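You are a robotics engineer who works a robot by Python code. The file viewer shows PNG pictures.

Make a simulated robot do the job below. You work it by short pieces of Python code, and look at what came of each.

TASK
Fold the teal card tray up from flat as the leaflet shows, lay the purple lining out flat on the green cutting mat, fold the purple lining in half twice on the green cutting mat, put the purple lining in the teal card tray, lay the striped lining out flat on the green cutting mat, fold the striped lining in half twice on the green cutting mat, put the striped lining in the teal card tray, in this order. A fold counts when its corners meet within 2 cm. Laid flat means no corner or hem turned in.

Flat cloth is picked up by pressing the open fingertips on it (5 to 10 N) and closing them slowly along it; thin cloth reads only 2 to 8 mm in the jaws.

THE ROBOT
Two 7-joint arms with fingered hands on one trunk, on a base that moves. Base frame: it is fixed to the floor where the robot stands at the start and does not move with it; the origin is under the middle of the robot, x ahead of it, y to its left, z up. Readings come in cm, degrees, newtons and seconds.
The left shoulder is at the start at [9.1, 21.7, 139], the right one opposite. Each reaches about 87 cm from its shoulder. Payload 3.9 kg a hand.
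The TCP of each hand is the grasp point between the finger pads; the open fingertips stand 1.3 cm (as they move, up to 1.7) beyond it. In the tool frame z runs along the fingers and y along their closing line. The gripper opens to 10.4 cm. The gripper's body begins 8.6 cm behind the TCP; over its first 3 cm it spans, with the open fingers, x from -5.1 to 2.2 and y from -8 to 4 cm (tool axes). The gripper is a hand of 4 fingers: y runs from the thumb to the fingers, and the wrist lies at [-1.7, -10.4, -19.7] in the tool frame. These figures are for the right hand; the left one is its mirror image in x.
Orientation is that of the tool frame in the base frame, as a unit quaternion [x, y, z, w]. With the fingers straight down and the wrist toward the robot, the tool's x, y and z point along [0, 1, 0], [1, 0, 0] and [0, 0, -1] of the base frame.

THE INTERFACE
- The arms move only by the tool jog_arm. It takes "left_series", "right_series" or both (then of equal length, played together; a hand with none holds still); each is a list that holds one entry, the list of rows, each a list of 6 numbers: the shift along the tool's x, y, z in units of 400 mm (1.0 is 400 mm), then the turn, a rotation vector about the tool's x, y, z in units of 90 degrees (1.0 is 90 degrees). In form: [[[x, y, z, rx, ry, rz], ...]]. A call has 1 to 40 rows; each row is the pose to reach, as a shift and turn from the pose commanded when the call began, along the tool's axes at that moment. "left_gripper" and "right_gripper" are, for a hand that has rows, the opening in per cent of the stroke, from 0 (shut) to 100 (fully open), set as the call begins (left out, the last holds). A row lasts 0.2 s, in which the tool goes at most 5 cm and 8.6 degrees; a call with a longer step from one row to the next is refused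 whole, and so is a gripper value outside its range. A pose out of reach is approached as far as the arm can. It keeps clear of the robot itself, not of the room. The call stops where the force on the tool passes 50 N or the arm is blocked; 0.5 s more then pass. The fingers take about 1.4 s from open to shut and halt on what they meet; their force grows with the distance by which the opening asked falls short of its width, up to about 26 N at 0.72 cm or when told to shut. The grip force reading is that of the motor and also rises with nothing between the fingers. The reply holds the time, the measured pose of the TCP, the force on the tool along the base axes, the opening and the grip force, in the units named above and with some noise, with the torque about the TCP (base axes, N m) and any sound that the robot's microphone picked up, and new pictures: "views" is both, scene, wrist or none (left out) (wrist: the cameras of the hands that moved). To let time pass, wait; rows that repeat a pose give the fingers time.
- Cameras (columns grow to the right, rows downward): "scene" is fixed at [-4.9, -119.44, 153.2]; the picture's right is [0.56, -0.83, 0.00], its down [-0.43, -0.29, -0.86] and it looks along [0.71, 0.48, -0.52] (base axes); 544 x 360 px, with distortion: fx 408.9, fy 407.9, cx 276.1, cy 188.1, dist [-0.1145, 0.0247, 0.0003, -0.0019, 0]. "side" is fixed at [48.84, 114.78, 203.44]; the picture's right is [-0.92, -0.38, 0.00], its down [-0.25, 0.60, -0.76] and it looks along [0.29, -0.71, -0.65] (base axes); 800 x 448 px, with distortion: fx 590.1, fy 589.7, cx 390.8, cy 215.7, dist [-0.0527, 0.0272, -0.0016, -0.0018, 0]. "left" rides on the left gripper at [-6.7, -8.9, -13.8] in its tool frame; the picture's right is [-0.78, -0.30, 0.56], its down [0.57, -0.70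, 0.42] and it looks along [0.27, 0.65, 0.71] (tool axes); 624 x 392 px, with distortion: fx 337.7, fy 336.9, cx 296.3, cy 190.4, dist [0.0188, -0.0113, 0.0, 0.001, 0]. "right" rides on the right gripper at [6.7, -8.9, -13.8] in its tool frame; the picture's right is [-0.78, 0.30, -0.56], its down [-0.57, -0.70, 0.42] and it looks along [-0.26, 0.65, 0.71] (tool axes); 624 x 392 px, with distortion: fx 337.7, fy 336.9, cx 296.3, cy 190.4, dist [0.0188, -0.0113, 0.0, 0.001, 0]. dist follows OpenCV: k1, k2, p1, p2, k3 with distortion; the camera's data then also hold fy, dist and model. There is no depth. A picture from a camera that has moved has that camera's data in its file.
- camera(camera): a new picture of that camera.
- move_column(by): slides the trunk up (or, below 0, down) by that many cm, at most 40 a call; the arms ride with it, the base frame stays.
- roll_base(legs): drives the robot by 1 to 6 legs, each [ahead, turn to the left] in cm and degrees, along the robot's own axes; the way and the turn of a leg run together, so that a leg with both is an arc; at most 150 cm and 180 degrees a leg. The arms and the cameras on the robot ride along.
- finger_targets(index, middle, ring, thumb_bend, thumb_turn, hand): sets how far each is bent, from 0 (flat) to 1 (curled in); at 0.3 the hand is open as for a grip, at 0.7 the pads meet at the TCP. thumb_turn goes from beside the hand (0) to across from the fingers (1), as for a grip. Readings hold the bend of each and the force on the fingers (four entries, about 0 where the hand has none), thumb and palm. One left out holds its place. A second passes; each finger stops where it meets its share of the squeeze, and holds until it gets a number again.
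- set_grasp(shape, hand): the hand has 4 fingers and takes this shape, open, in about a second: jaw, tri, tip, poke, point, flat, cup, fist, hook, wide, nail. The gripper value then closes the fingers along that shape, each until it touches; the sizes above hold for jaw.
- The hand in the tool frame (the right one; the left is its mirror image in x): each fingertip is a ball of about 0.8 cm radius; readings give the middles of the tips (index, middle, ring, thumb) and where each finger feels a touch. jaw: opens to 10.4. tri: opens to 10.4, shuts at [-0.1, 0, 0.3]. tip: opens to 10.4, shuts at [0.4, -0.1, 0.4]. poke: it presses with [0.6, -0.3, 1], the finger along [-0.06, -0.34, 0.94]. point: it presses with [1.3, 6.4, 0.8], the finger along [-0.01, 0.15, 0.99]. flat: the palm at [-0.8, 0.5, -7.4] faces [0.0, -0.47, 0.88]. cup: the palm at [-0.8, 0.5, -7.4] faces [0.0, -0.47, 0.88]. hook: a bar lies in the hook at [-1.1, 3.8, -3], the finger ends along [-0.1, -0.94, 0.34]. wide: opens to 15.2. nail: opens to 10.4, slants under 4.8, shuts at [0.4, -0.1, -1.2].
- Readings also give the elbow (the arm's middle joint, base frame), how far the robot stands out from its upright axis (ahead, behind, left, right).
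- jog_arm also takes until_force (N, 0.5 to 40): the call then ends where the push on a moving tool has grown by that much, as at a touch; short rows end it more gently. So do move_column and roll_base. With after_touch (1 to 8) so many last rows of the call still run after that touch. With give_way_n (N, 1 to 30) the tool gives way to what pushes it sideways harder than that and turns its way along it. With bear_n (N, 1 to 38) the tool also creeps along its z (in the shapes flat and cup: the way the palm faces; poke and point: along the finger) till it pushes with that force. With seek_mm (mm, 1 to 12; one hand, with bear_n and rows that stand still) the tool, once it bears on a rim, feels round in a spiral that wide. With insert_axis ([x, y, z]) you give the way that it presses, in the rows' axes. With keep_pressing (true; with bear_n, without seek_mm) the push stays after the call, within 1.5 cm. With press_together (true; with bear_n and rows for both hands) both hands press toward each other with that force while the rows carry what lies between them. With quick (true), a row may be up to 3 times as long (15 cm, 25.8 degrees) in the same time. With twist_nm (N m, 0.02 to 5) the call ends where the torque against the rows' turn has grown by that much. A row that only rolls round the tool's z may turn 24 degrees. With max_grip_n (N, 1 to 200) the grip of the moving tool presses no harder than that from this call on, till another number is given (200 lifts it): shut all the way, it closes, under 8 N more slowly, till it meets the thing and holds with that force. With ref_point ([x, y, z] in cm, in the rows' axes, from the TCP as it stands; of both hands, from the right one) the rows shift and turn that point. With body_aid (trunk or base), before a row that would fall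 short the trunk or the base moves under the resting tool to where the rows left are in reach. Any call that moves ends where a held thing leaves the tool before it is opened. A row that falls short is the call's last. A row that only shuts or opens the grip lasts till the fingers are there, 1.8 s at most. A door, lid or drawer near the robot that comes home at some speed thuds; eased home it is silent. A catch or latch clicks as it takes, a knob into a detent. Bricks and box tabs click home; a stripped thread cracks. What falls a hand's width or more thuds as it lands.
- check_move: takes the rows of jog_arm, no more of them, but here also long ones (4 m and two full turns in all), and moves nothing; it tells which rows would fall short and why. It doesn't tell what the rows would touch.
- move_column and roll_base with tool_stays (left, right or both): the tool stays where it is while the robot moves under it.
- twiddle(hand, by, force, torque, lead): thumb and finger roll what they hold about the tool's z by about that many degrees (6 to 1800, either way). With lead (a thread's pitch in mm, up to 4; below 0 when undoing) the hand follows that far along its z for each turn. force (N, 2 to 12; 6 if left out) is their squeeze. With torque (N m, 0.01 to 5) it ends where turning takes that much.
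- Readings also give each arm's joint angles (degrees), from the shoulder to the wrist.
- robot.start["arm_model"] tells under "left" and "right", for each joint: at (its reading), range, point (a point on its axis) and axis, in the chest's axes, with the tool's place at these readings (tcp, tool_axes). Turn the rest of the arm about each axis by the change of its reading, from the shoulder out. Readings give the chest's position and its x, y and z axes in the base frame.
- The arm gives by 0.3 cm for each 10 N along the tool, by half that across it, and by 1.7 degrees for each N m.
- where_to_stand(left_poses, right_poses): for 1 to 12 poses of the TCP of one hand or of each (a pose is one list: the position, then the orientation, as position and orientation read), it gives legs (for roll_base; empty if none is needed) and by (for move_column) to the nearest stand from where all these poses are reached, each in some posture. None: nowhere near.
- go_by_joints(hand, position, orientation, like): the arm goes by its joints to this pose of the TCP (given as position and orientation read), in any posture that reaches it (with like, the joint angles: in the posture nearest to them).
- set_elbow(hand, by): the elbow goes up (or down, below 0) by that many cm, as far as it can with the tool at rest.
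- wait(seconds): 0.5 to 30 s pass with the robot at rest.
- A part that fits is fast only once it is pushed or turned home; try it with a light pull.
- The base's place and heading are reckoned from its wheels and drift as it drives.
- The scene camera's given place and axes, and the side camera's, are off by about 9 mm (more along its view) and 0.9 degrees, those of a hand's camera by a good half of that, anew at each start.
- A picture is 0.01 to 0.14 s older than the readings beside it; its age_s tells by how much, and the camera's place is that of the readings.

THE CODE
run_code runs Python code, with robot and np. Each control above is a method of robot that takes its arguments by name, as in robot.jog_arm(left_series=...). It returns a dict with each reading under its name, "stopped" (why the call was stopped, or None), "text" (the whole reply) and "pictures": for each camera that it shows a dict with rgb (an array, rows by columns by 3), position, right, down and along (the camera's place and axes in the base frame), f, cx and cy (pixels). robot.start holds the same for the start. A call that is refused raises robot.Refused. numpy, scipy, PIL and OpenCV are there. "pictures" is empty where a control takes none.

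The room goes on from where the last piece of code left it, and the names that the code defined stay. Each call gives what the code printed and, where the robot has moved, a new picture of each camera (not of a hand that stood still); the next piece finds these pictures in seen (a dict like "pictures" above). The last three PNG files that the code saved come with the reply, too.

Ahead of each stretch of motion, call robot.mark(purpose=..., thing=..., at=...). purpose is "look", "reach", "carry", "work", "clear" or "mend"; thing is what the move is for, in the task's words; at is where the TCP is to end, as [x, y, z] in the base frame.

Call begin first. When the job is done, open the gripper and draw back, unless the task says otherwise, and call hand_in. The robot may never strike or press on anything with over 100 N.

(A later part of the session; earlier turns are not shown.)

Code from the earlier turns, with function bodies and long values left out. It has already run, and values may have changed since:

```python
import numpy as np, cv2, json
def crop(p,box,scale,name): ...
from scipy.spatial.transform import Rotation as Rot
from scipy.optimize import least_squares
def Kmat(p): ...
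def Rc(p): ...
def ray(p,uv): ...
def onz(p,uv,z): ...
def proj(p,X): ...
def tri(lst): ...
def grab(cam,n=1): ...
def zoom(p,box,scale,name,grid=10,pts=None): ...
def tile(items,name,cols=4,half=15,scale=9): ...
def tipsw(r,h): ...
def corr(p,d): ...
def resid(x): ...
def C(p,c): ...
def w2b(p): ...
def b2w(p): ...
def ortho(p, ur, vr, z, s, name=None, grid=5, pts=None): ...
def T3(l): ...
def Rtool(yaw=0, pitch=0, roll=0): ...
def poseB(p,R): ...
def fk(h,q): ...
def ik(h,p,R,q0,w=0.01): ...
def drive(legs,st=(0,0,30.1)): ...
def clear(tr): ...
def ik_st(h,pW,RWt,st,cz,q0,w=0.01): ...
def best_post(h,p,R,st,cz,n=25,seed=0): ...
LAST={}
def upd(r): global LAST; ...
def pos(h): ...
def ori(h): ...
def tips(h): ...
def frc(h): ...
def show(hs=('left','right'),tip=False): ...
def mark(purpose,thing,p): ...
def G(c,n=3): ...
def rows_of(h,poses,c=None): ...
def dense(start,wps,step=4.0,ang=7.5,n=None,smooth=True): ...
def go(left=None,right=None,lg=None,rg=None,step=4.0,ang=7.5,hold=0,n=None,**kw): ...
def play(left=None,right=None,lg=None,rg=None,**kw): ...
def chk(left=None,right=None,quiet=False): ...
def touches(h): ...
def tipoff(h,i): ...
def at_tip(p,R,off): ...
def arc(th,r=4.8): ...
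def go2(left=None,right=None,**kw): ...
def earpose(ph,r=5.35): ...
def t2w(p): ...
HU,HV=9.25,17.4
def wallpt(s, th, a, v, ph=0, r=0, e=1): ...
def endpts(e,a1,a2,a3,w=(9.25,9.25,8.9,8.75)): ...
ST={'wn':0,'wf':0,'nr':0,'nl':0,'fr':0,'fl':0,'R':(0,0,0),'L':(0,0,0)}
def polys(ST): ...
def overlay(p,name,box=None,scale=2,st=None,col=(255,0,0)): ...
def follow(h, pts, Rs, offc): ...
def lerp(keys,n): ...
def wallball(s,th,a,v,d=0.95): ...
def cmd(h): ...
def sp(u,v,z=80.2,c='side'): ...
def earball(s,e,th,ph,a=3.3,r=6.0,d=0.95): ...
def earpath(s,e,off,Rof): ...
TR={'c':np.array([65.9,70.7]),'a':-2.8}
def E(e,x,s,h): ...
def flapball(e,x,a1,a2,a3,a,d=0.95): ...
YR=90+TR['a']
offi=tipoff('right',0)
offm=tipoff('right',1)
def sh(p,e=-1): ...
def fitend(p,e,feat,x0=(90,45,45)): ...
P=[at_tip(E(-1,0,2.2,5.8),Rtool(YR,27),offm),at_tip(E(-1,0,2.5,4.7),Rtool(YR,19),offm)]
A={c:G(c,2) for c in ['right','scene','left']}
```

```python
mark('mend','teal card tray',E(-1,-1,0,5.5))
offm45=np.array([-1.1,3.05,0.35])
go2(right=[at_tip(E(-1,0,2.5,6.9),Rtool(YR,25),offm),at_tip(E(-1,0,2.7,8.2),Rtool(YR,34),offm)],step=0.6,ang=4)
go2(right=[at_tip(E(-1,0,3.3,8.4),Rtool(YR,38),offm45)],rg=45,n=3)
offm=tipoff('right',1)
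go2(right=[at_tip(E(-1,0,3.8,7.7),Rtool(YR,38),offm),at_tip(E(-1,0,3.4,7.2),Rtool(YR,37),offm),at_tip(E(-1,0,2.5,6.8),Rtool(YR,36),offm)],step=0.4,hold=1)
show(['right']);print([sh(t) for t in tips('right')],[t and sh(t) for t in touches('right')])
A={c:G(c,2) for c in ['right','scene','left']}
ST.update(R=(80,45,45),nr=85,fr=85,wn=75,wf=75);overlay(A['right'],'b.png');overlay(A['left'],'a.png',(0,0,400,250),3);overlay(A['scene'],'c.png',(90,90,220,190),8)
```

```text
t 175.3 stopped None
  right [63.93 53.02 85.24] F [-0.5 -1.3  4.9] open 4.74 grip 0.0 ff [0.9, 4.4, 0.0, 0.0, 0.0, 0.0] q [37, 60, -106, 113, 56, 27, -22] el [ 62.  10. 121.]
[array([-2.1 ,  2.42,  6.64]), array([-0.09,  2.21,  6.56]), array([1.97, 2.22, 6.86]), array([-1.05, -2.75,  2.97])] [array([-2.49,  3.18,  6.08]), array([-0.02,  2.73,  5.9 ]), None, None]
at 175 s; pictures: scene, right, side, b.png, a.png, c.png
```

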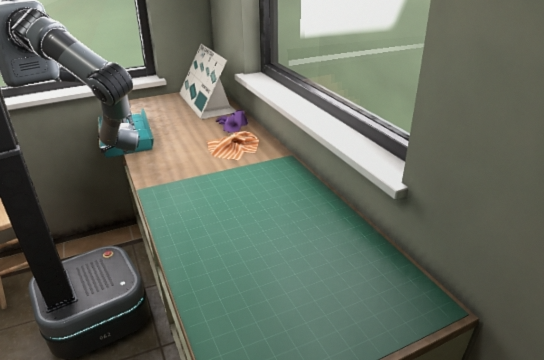

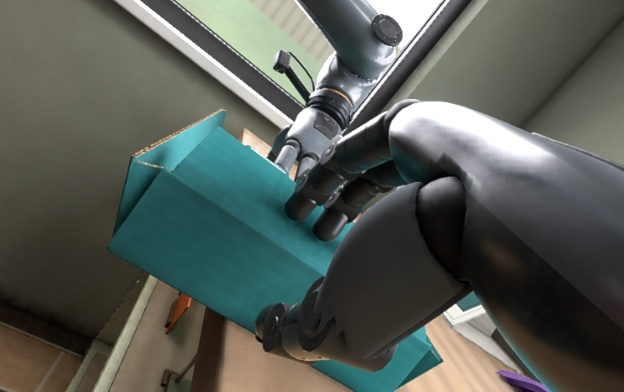

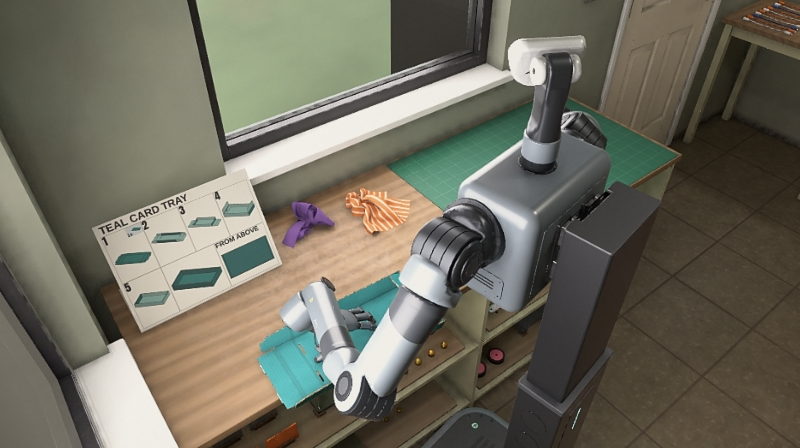

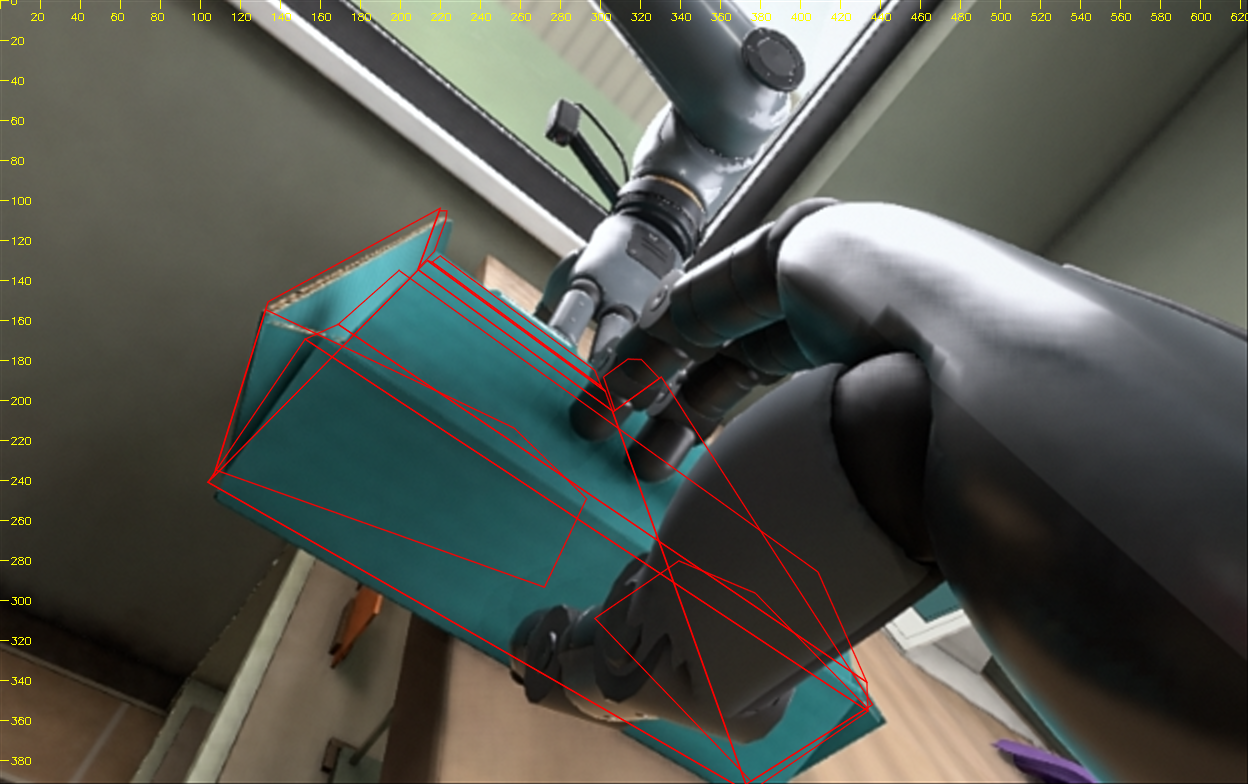

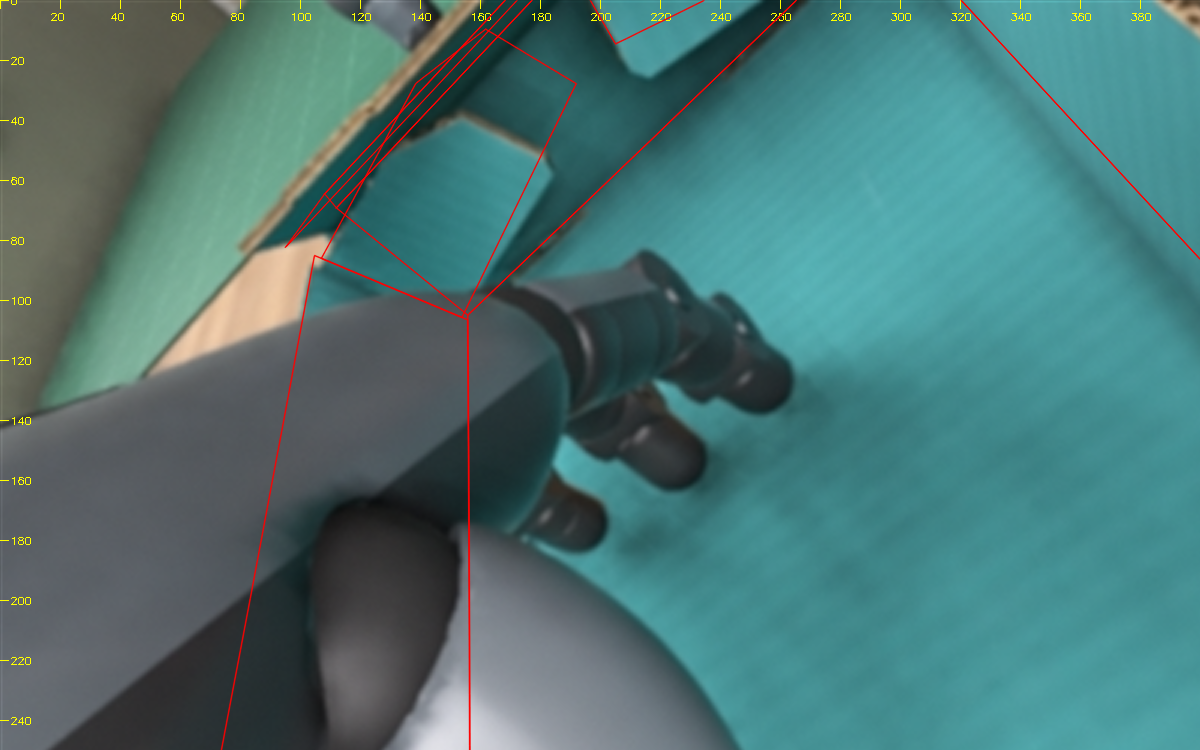

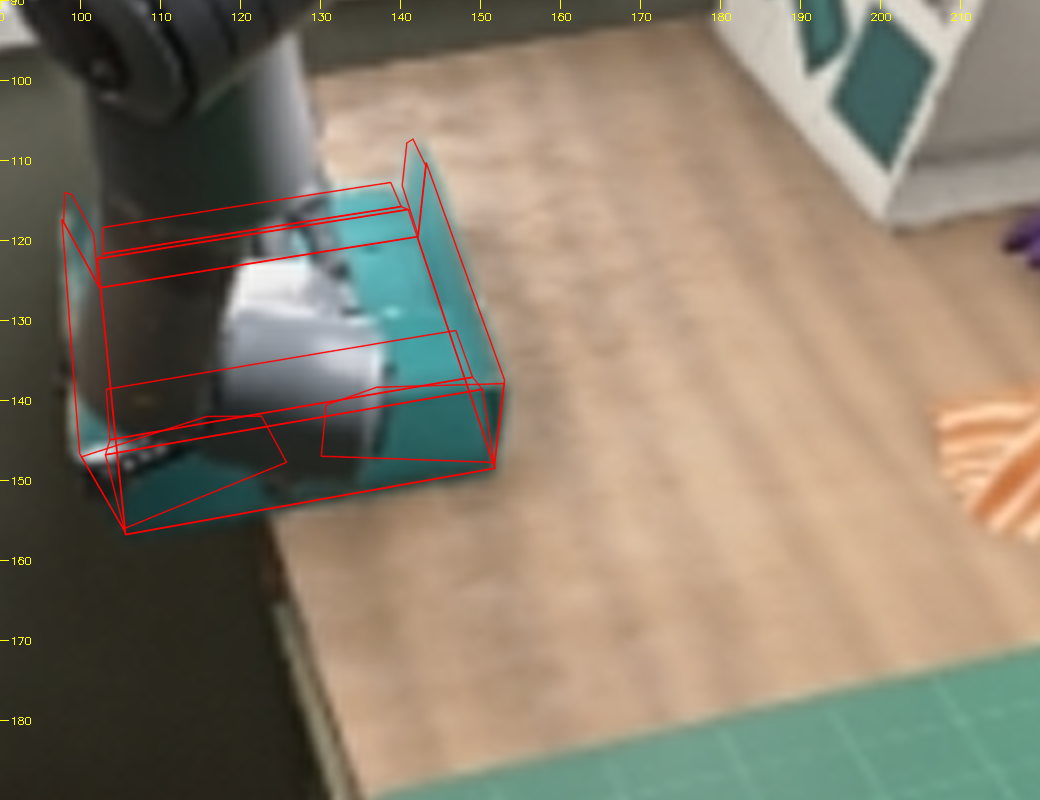

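```python
mark('work','teal card tray',E(-1,-1,-1,4.2))
P=[at_tip(E(-1,0,1.6,6.65),Rtool(YR,34),offm),at_tip(E(-1,0,1.25,6.2),Rtool(YR,30),offm),at_tip(E(-1,0,1.5,5.5),Rtool(YR,24),offm)]
go2(right=P,step=0.25,ang=2.5,hold=1,until_force=12)
show(['right']);print([sh(t) for t in tips('right')],[t and sh(t) for t in touches('right')])
A={c:G(c,2) for c in ['right','scene','left']}
ST.update(R=(76,57,57),nr=85,fr=85,wn=82,wf=82);overlay(A['right'],'b.png');overlay(A['left'],'a.png',(0,0,400,250),3);overlay(A['scene'],'c.png',(90,90,220,190),8)
```

```text
t 177.9 stopped None
  right [63.79 51.52 85.33] F [ 0.8 -1.3 10.7] open 4.78 grip 0.1 ff [10.6, 0.5, 0.0, 0.0, 0.0, 0.0] q [21, 64, -82, 122, 70, 0, -39] el [ 57.   7. 120.]
[array([-2.24,  1.31,  6.15]), array([0.02, 1.15, 6.11]), array([1.94, 0.99, 6.34]), array([-1.17, -4.65,  3.61])] [array([-2.55,  1.84,  5.4 ]), array([0.49, 1.41, 5.27]), None, None]
at 178 s; pictures: scene, right, side, b.png, a.png, c.png
```

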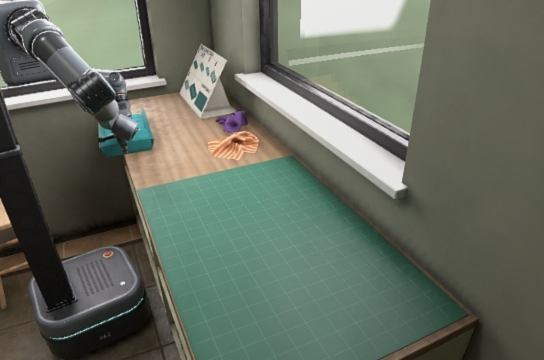

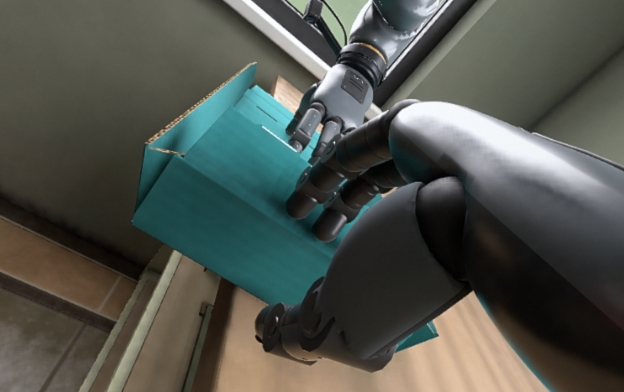

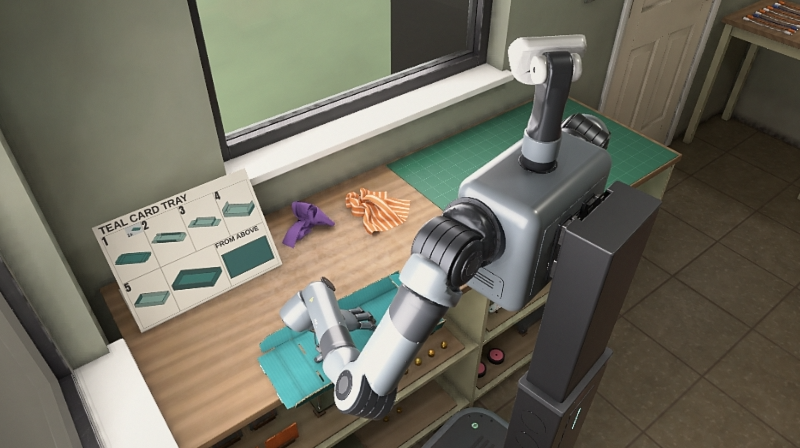

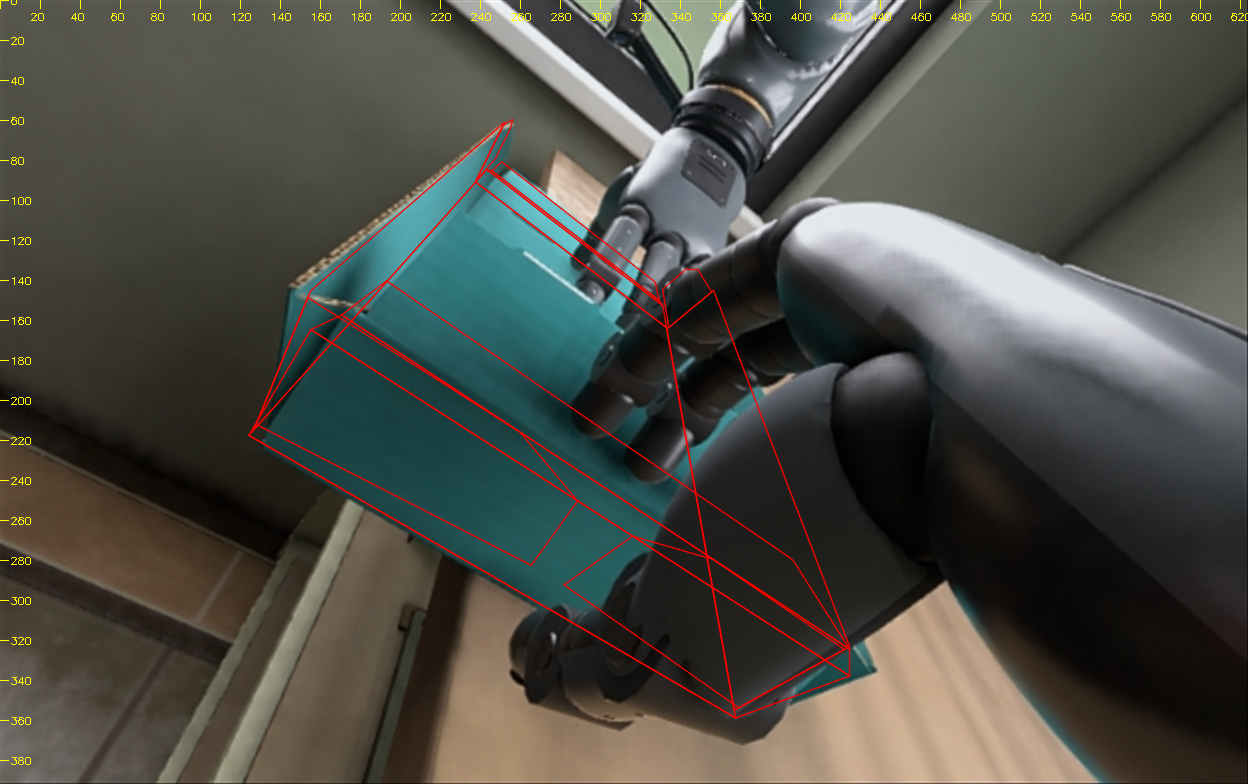

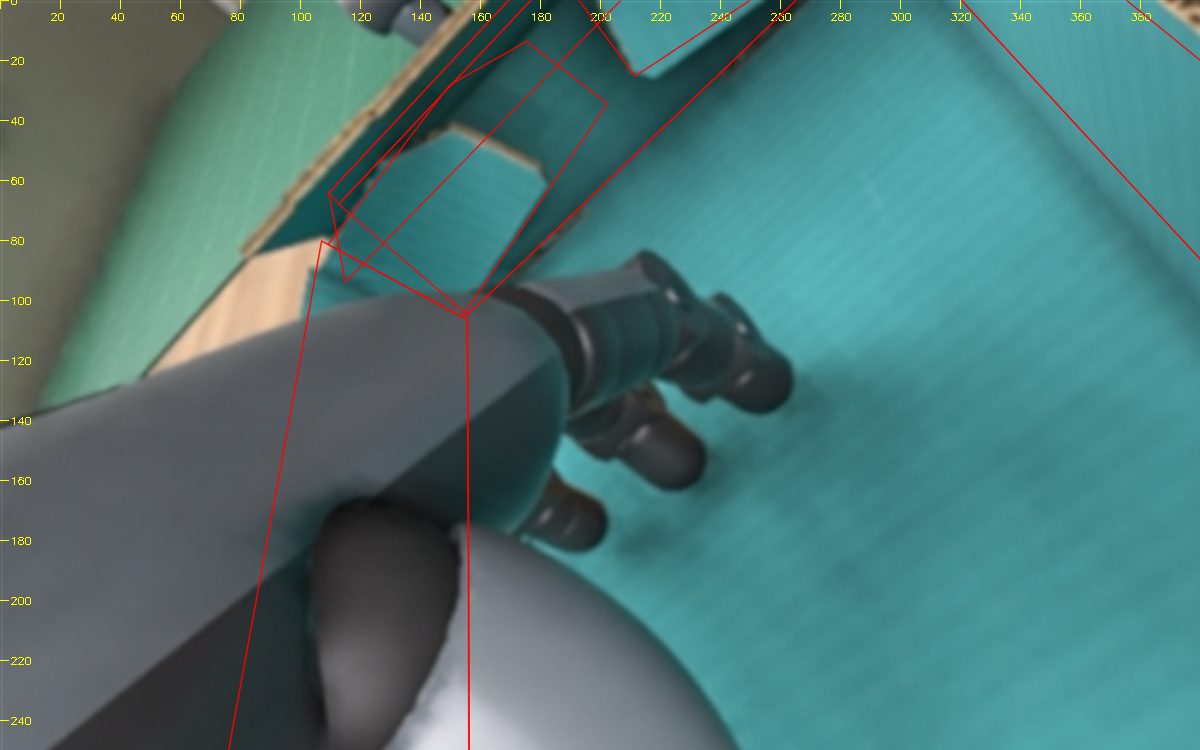

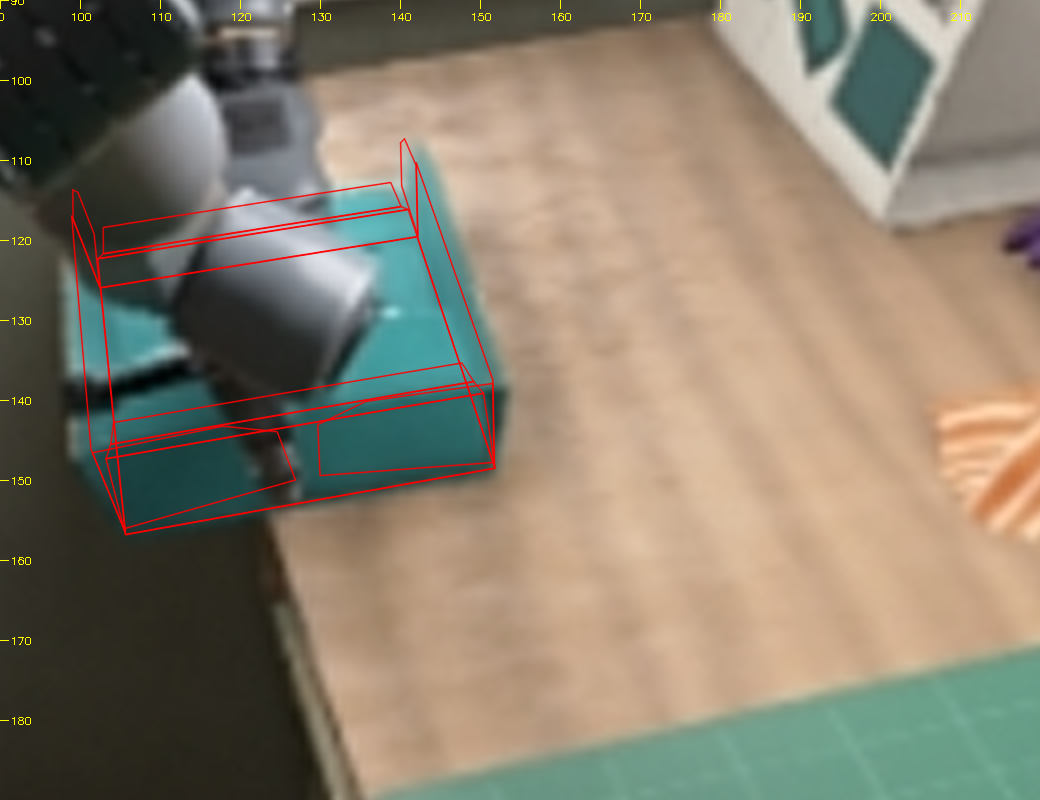

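```python
def fitend2(e,feat,x0=(90,45,45)):
    def f(x):
        q=endpts(e,*x);r=[]
        for p,(i,j),uv in feat: r+=list(proj(p,w2b(t2w(q[i][j])))[0]-uv)
        return np.r_[r,(x[1]-x[2])*0.1]
    s=least_squares(f,x0);return np.round(s.x,1),np.round(s.fun,1),sh(t2w(endpts(e,*s.x)[3][0]),e)
print(fitend2(-1,[(A['right'],(1,0),(170,155)),(A['right'],(3,0),(231,106)),(A['left'],(3,1),(81,85))]))
mark('mend','teal card tray',E(-1,-1,2,5.5))
offm58=np.array([-1.1,3.75,0.35])
go2(right=[at_tip(E(-1,0,2.0,7.0),Rtool(YR,29),offm)],step=0.6,ang=4)
go2(right=[at_tip(E(-1,0,3.4,7.7),Rtool(YR,33),offm58),at_tip(E(-1,0,4.9,7.9),Rtool(YR,33),offm58)],rg=60,step=0.5,hold=1)
offm=tipoff('right',1)
show(['right']);print([sh(t) for t in tips('right')],[t and sh(t) for t in touches('right')])
A={c:G(c,2) for c in ['right','scene','left']}
ST.update(R=(92,35,35),nr=105,fr=105,wn=73,wf=73);overlay(A['right'],'b.png');overlay(A['left'],'a.png',(0,0,400,250),3)
```

```text
(array([97.2, 34.7, 26.6]), array([-0. , -5.7, -9.6, -5.2,  0.9, -1.9,  0.8]), array([-8.75,  5.36,  7.07]))
t 180.9 stopped None
  right [63.99 54.71 86.35] F [ 0.5 -1.5  1.5] open 6.24 grip 0.0 ff [0.1, 2.3, 0.1, 0.0, 0.0, 0.0] q [38, 60, -102, 118, 70, 18, -34] el [ 62.  10. 122.]
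[array([-2.15,  4.83,  8.07]), array([-0.06,  4.79,  7.98]), array([2.28, 4.58, 8.3 ]), array([-1.18, -1.82,  3.77])] [None, array([0.21, 5.28, 7.14]), None, None]
at 181 s; pictures: scene, right, side, b.png, a.png
```

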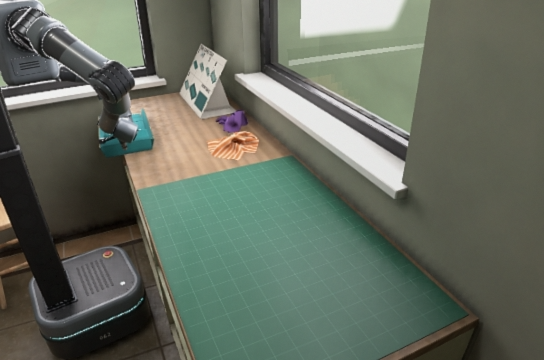

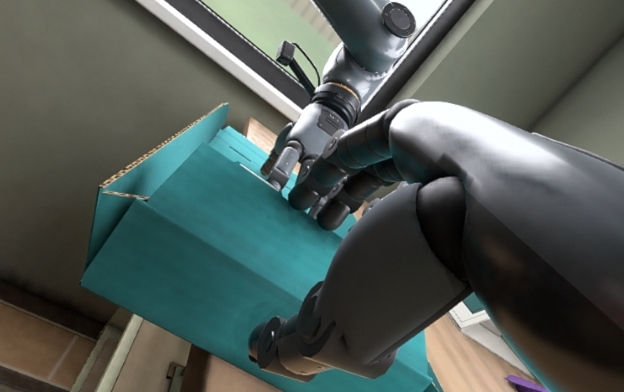

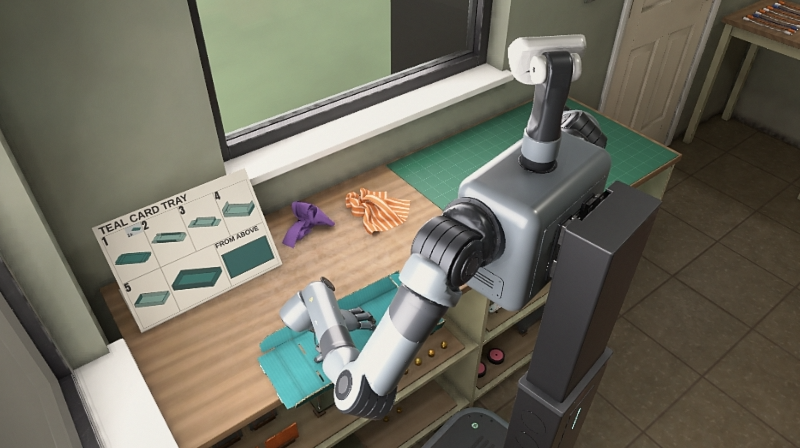

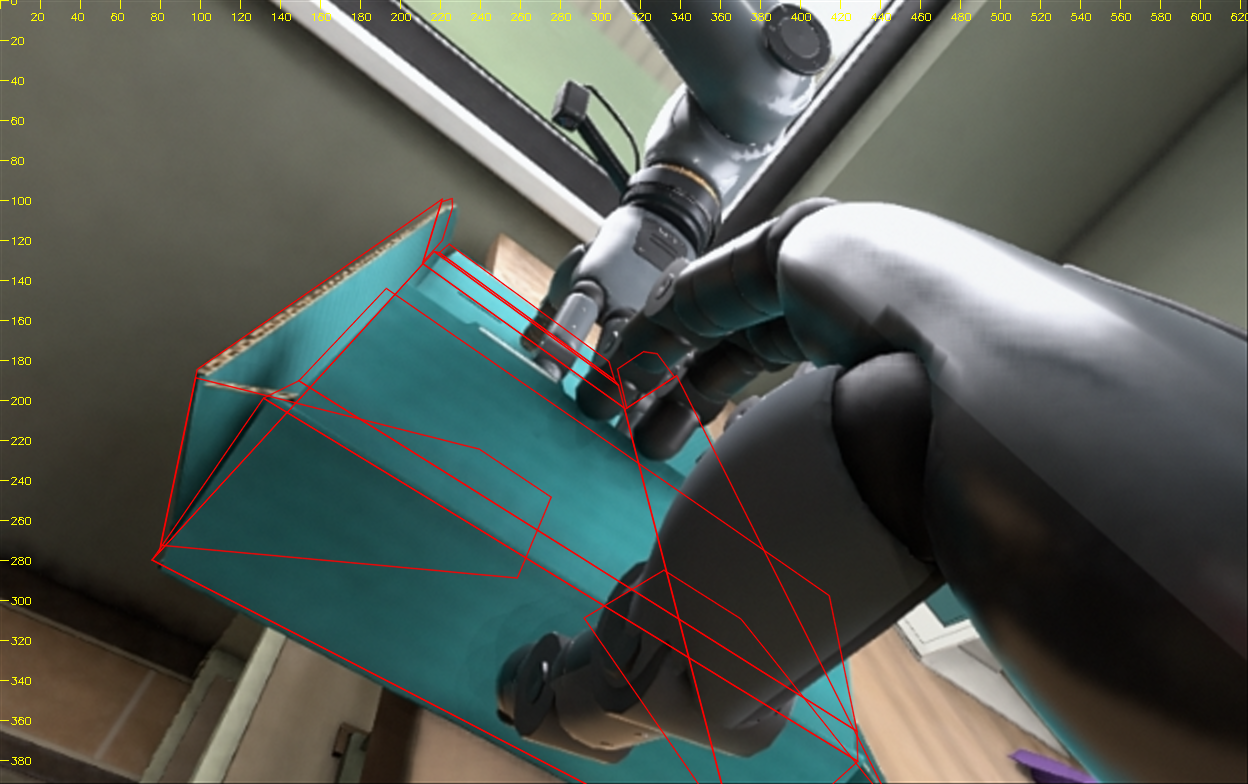

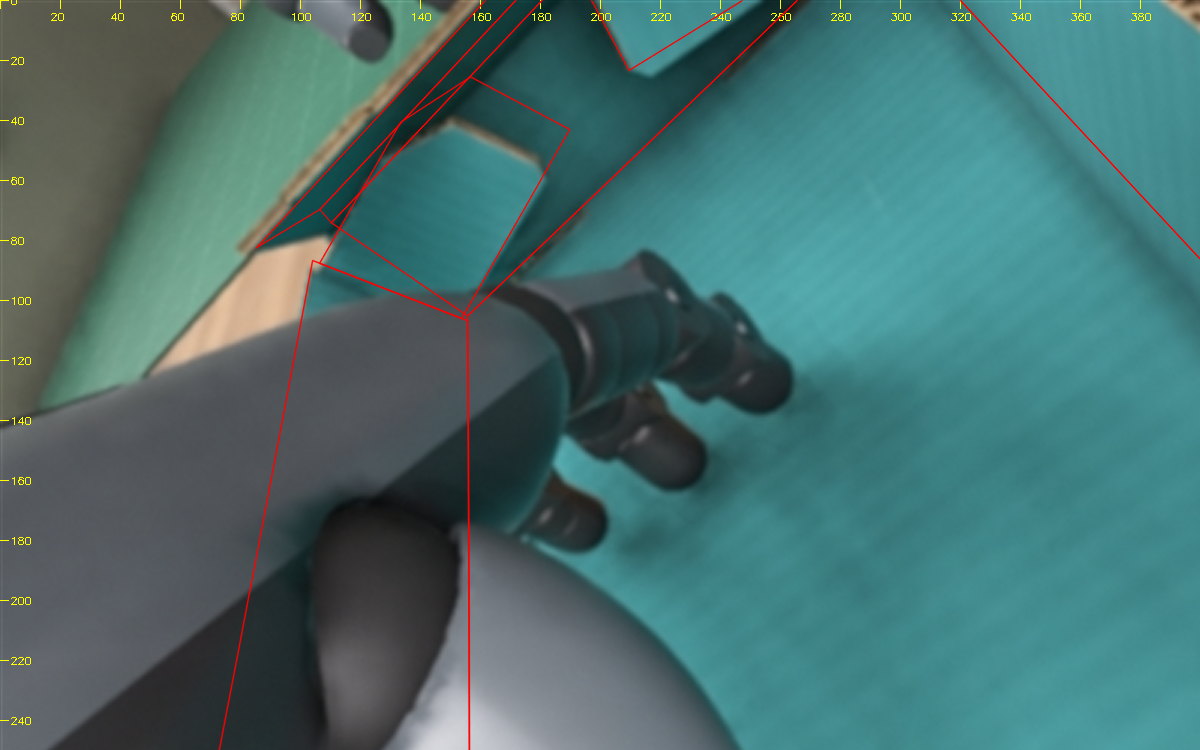

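```python
go2(right=[at_tip(E(-1,0,5.5,7.85),Rtool(YR,32),offm),at_tip(E(-1,0,5.85,7.5),Rtool(YR,30),offm)],step=0.25,hold=1)
show(['right']);print([sh(t) for t in tips('right')],[t and sh(t) for t in touches('right')])
A={c:G(c,2) for c in ['right','left']}
zoom(A['left'],(40,0,300,140),4.5,'a.png',20,proj(A['left'],tipsw(LAST,'right')))
```

```text
t 182.5 stopped None
  right [64.11 55.84 86.  ] F [-0.3 -2.3  0.1] open 6.27 grip 0.0 ff [0.0, 0.1, 0.0, 0.0, 2.5, 0.0] q [30, 59, -90, 120, 81, 6, -46] el [ 61.  10. 120.]
[array([-2.12,  6.06,  7.51]), array([-0.03,  6.03,  7.42]), array([2.31, 5.85, 7.76]), array([-1.08, -1.04,  3.44])] [None, None, None, array([-1.07, -0.3 ,  3.65])]
at 182 s; pictures: scene, right, side, a.png
```

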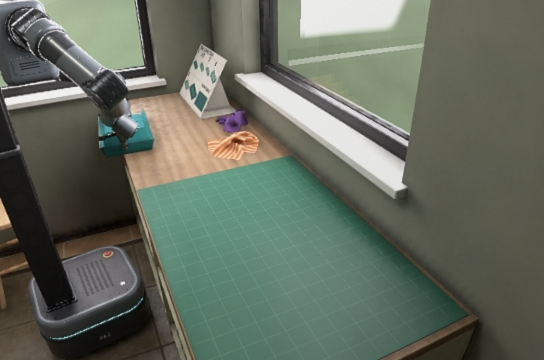

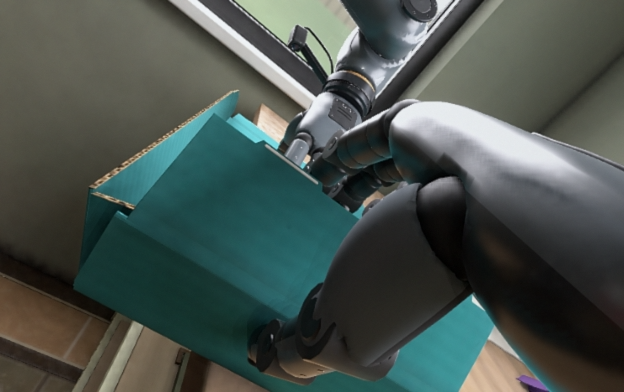

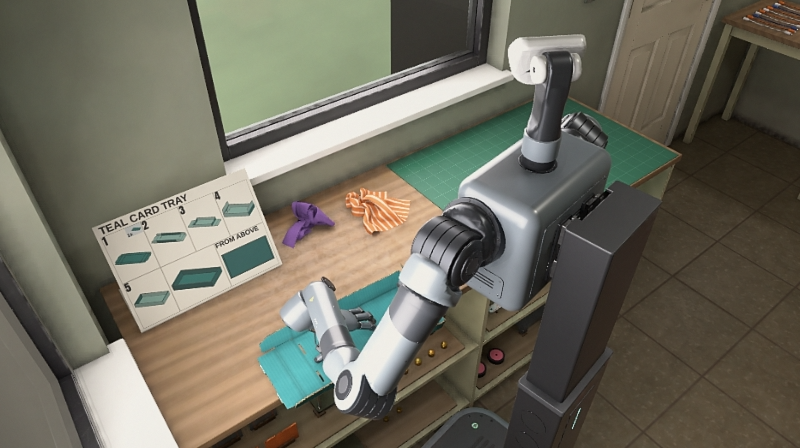

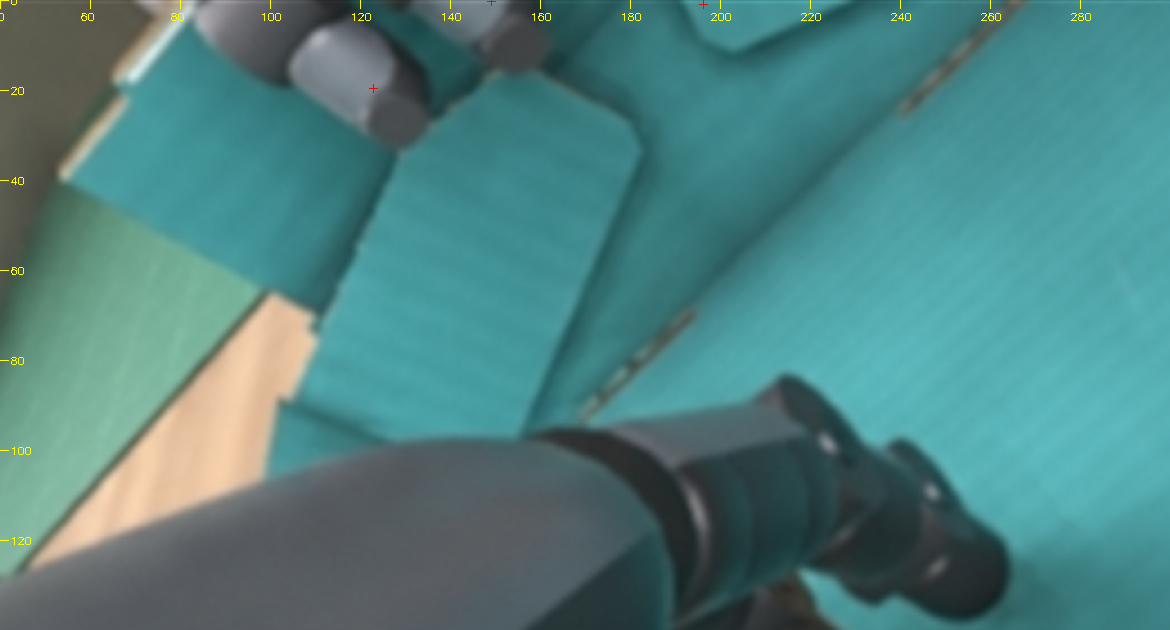

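```python
TR={'c':np.array([66.1,70.7]),'a':-2.8}
mark('mend','teal card tray',E(-1,-1,-12,5.5))
offm80=np.array([-1.1,4.95,0.35])
def RE(pt,e=-1,roll=3): return Rtool(-e*90+TR['a'],pt,-e*roll)
print(np.round(RE(30).apply(np.array(LAST['right_fingertips'])),2))
go2(right=[at_tip(E(-1,0,3.2,8.0),RE(29),offm),at_tip(E(-1,0,-0.5,10.6),RE(27),offm),at_tip(E(-1,0,-6,10.8),RE(25),offm80),at_tip(E(-1,0,-8.6,10.2),RE(24),offm80),at_tip(E(-1,0,-8.6,7.4),RE(24),offm80)],rg=80,step=2.0)
offm=tipoff('right',1)
show(['right']);print([sh(t) for t in tips('right')],touches('right'))
A={c:G(c,2) for c in ['right','scene','left']}
ST.update(R=(47,10,10),nr=75,fr=75,wn=73,wf=73);overlay(A['right'],'b.png');overlay(A['left'],'a.png',(0,0,400,250),3)
```

```text
[[-0.88  3.6   1.72]
 [ 1.2   3.52  1.54]
 [ 3.55  3.28  1.76]
 [-0.22 -3.5  -2.43]]
t 185.1 stopped None
  right [63.58 40.02 86.01] F [-0.5 -0.1  0.1] open 8.21 grip 0.1 ff [0.0, 0.0, 0.0, 0.1, 0.1, 0.0] q [52, 77, -125, 119, 46, 29, -10] el [ 62.   6. 131.]
[array([-2.11, -8.82,  7.51]), array([ 0.04, -8.69,  7.44]), array([ 2.35, -8.73,  7.64]), array([ -1.07, -17.74,   3.52])] None
at 185 s; pictures: scene, right, side, b.png, a.png
```

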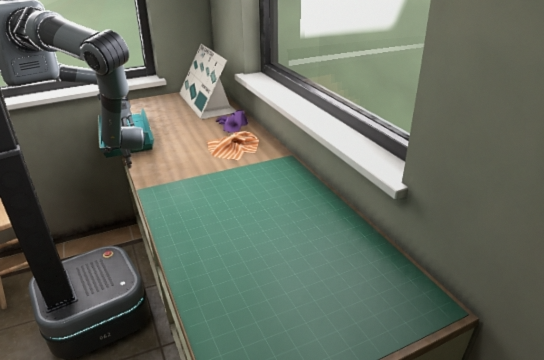

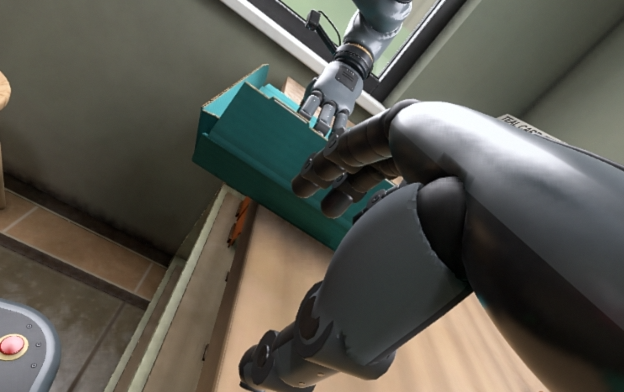

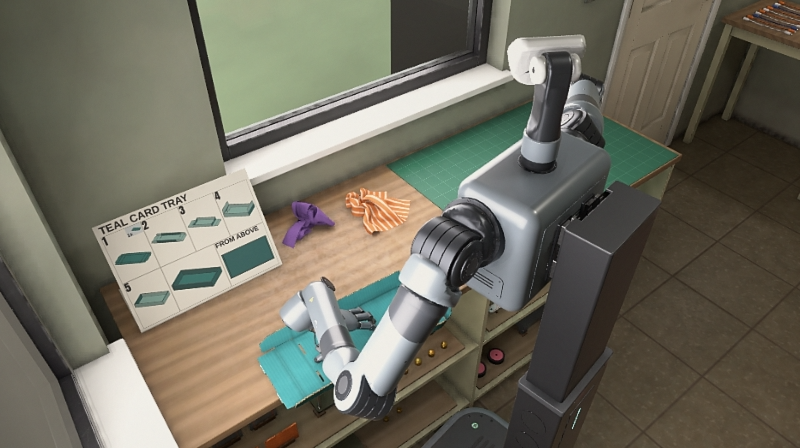

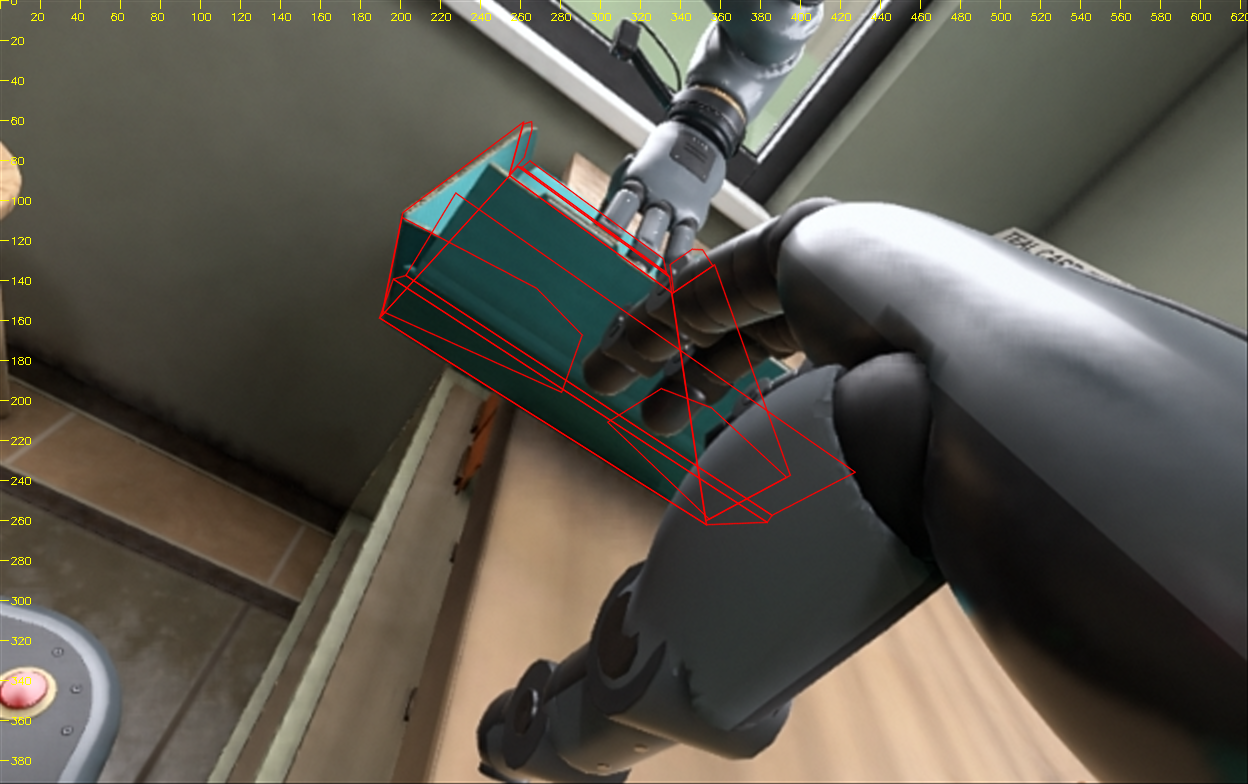

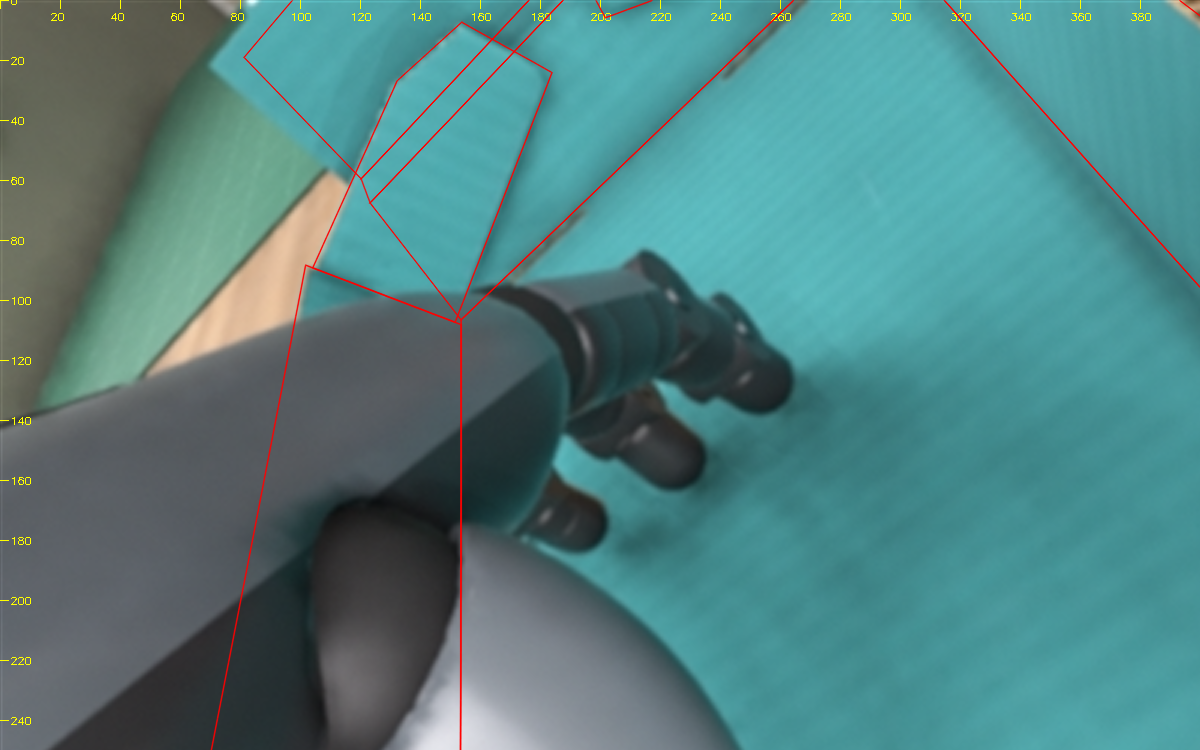

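```python
mark('work','teal card tray',E(-1,-1,-1.5,4.2))
def RE(pt,e=-1,roll=5): return Rtool(-e*90+TR['a'],pt,-e*roll)
P=[at_tip(E(-1,0,s,h),RE(pt),offm) for s,h,pt in ((-5.2,7.6,25),(-3,8.6,27),(-.8,9.1,30),(1.2,9.0,33),(2.7,8.4,36),(3.7,7.6,37),(3.7,7.1,36))]
go2(right=P,step=1.0,ang=4)
show(['right']);print([sh(t) for t in tips('right')],[t and sh(t) for t in touches('right')])
pk=G('left',1)
P=[at_tip(E(-1,0,s,h),RE(pt),offm) for s,h,pt in ((3.0,6.75,34),(2.3,6.5,32))]
go2(right=P,step=0.35,ang=3,hold=1)
show(['right']);print([sh(t) for t in tips('right')],[t and sh(t) for t in touches('right')])
A={c:G(c,2) for c in ['right','scene','left']}
ST.update(R=(78,48,48),nr=85,fr=85,wn=76,wf=76);overlay(A['right'],'b.png');overlay(A['left'],'a.png',(0,0,400,250),3);overlay(pk,'c.png',(0,0,400,250),3)
```

```text
t 188.3 stopped None
  right [64.13 52.71 84.85] F [-0.8 -2.8  3.5] open 8.19 grip 0.1 ff [0.0, 4.5, 0.0, 0.0, 0.0, 0.0] q [45, 58, -114, 110, 54, 32, -13] el [ 65.  12. 122.]
[array([-2.17,  3.43,  7.27]), array([-0.06,  3.59,  7.4 ]), array([2.29, 3.55, 7.32]), array([-1.17, -4.46,  1.51])] [None, array([0.43, 4.21, 6.69]), None, None]
t 189.9 stopped None
  right [64.26 51.63 84.64] F [-0.2 -0.9  5.9] open 8.21 grip 0.1 ff [0.0, 5.0, 0.0, 0.0, 0.0, 0.0] q [45, 60, -113, 112, 55, 27, -14] el [ 64.  11. 123.]
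[array([-1.98,  2.52,  6.79]), array([0.24, 2.73, 6.73]), array([2.48, 2.64, 6.82]), array([-0.99, -5.74,  1.56])] [None, array([0.58, 3.33, 6.01]), None, None]
at 190 s; pictures: scene, right, side, b.png, a.png, c.png
```

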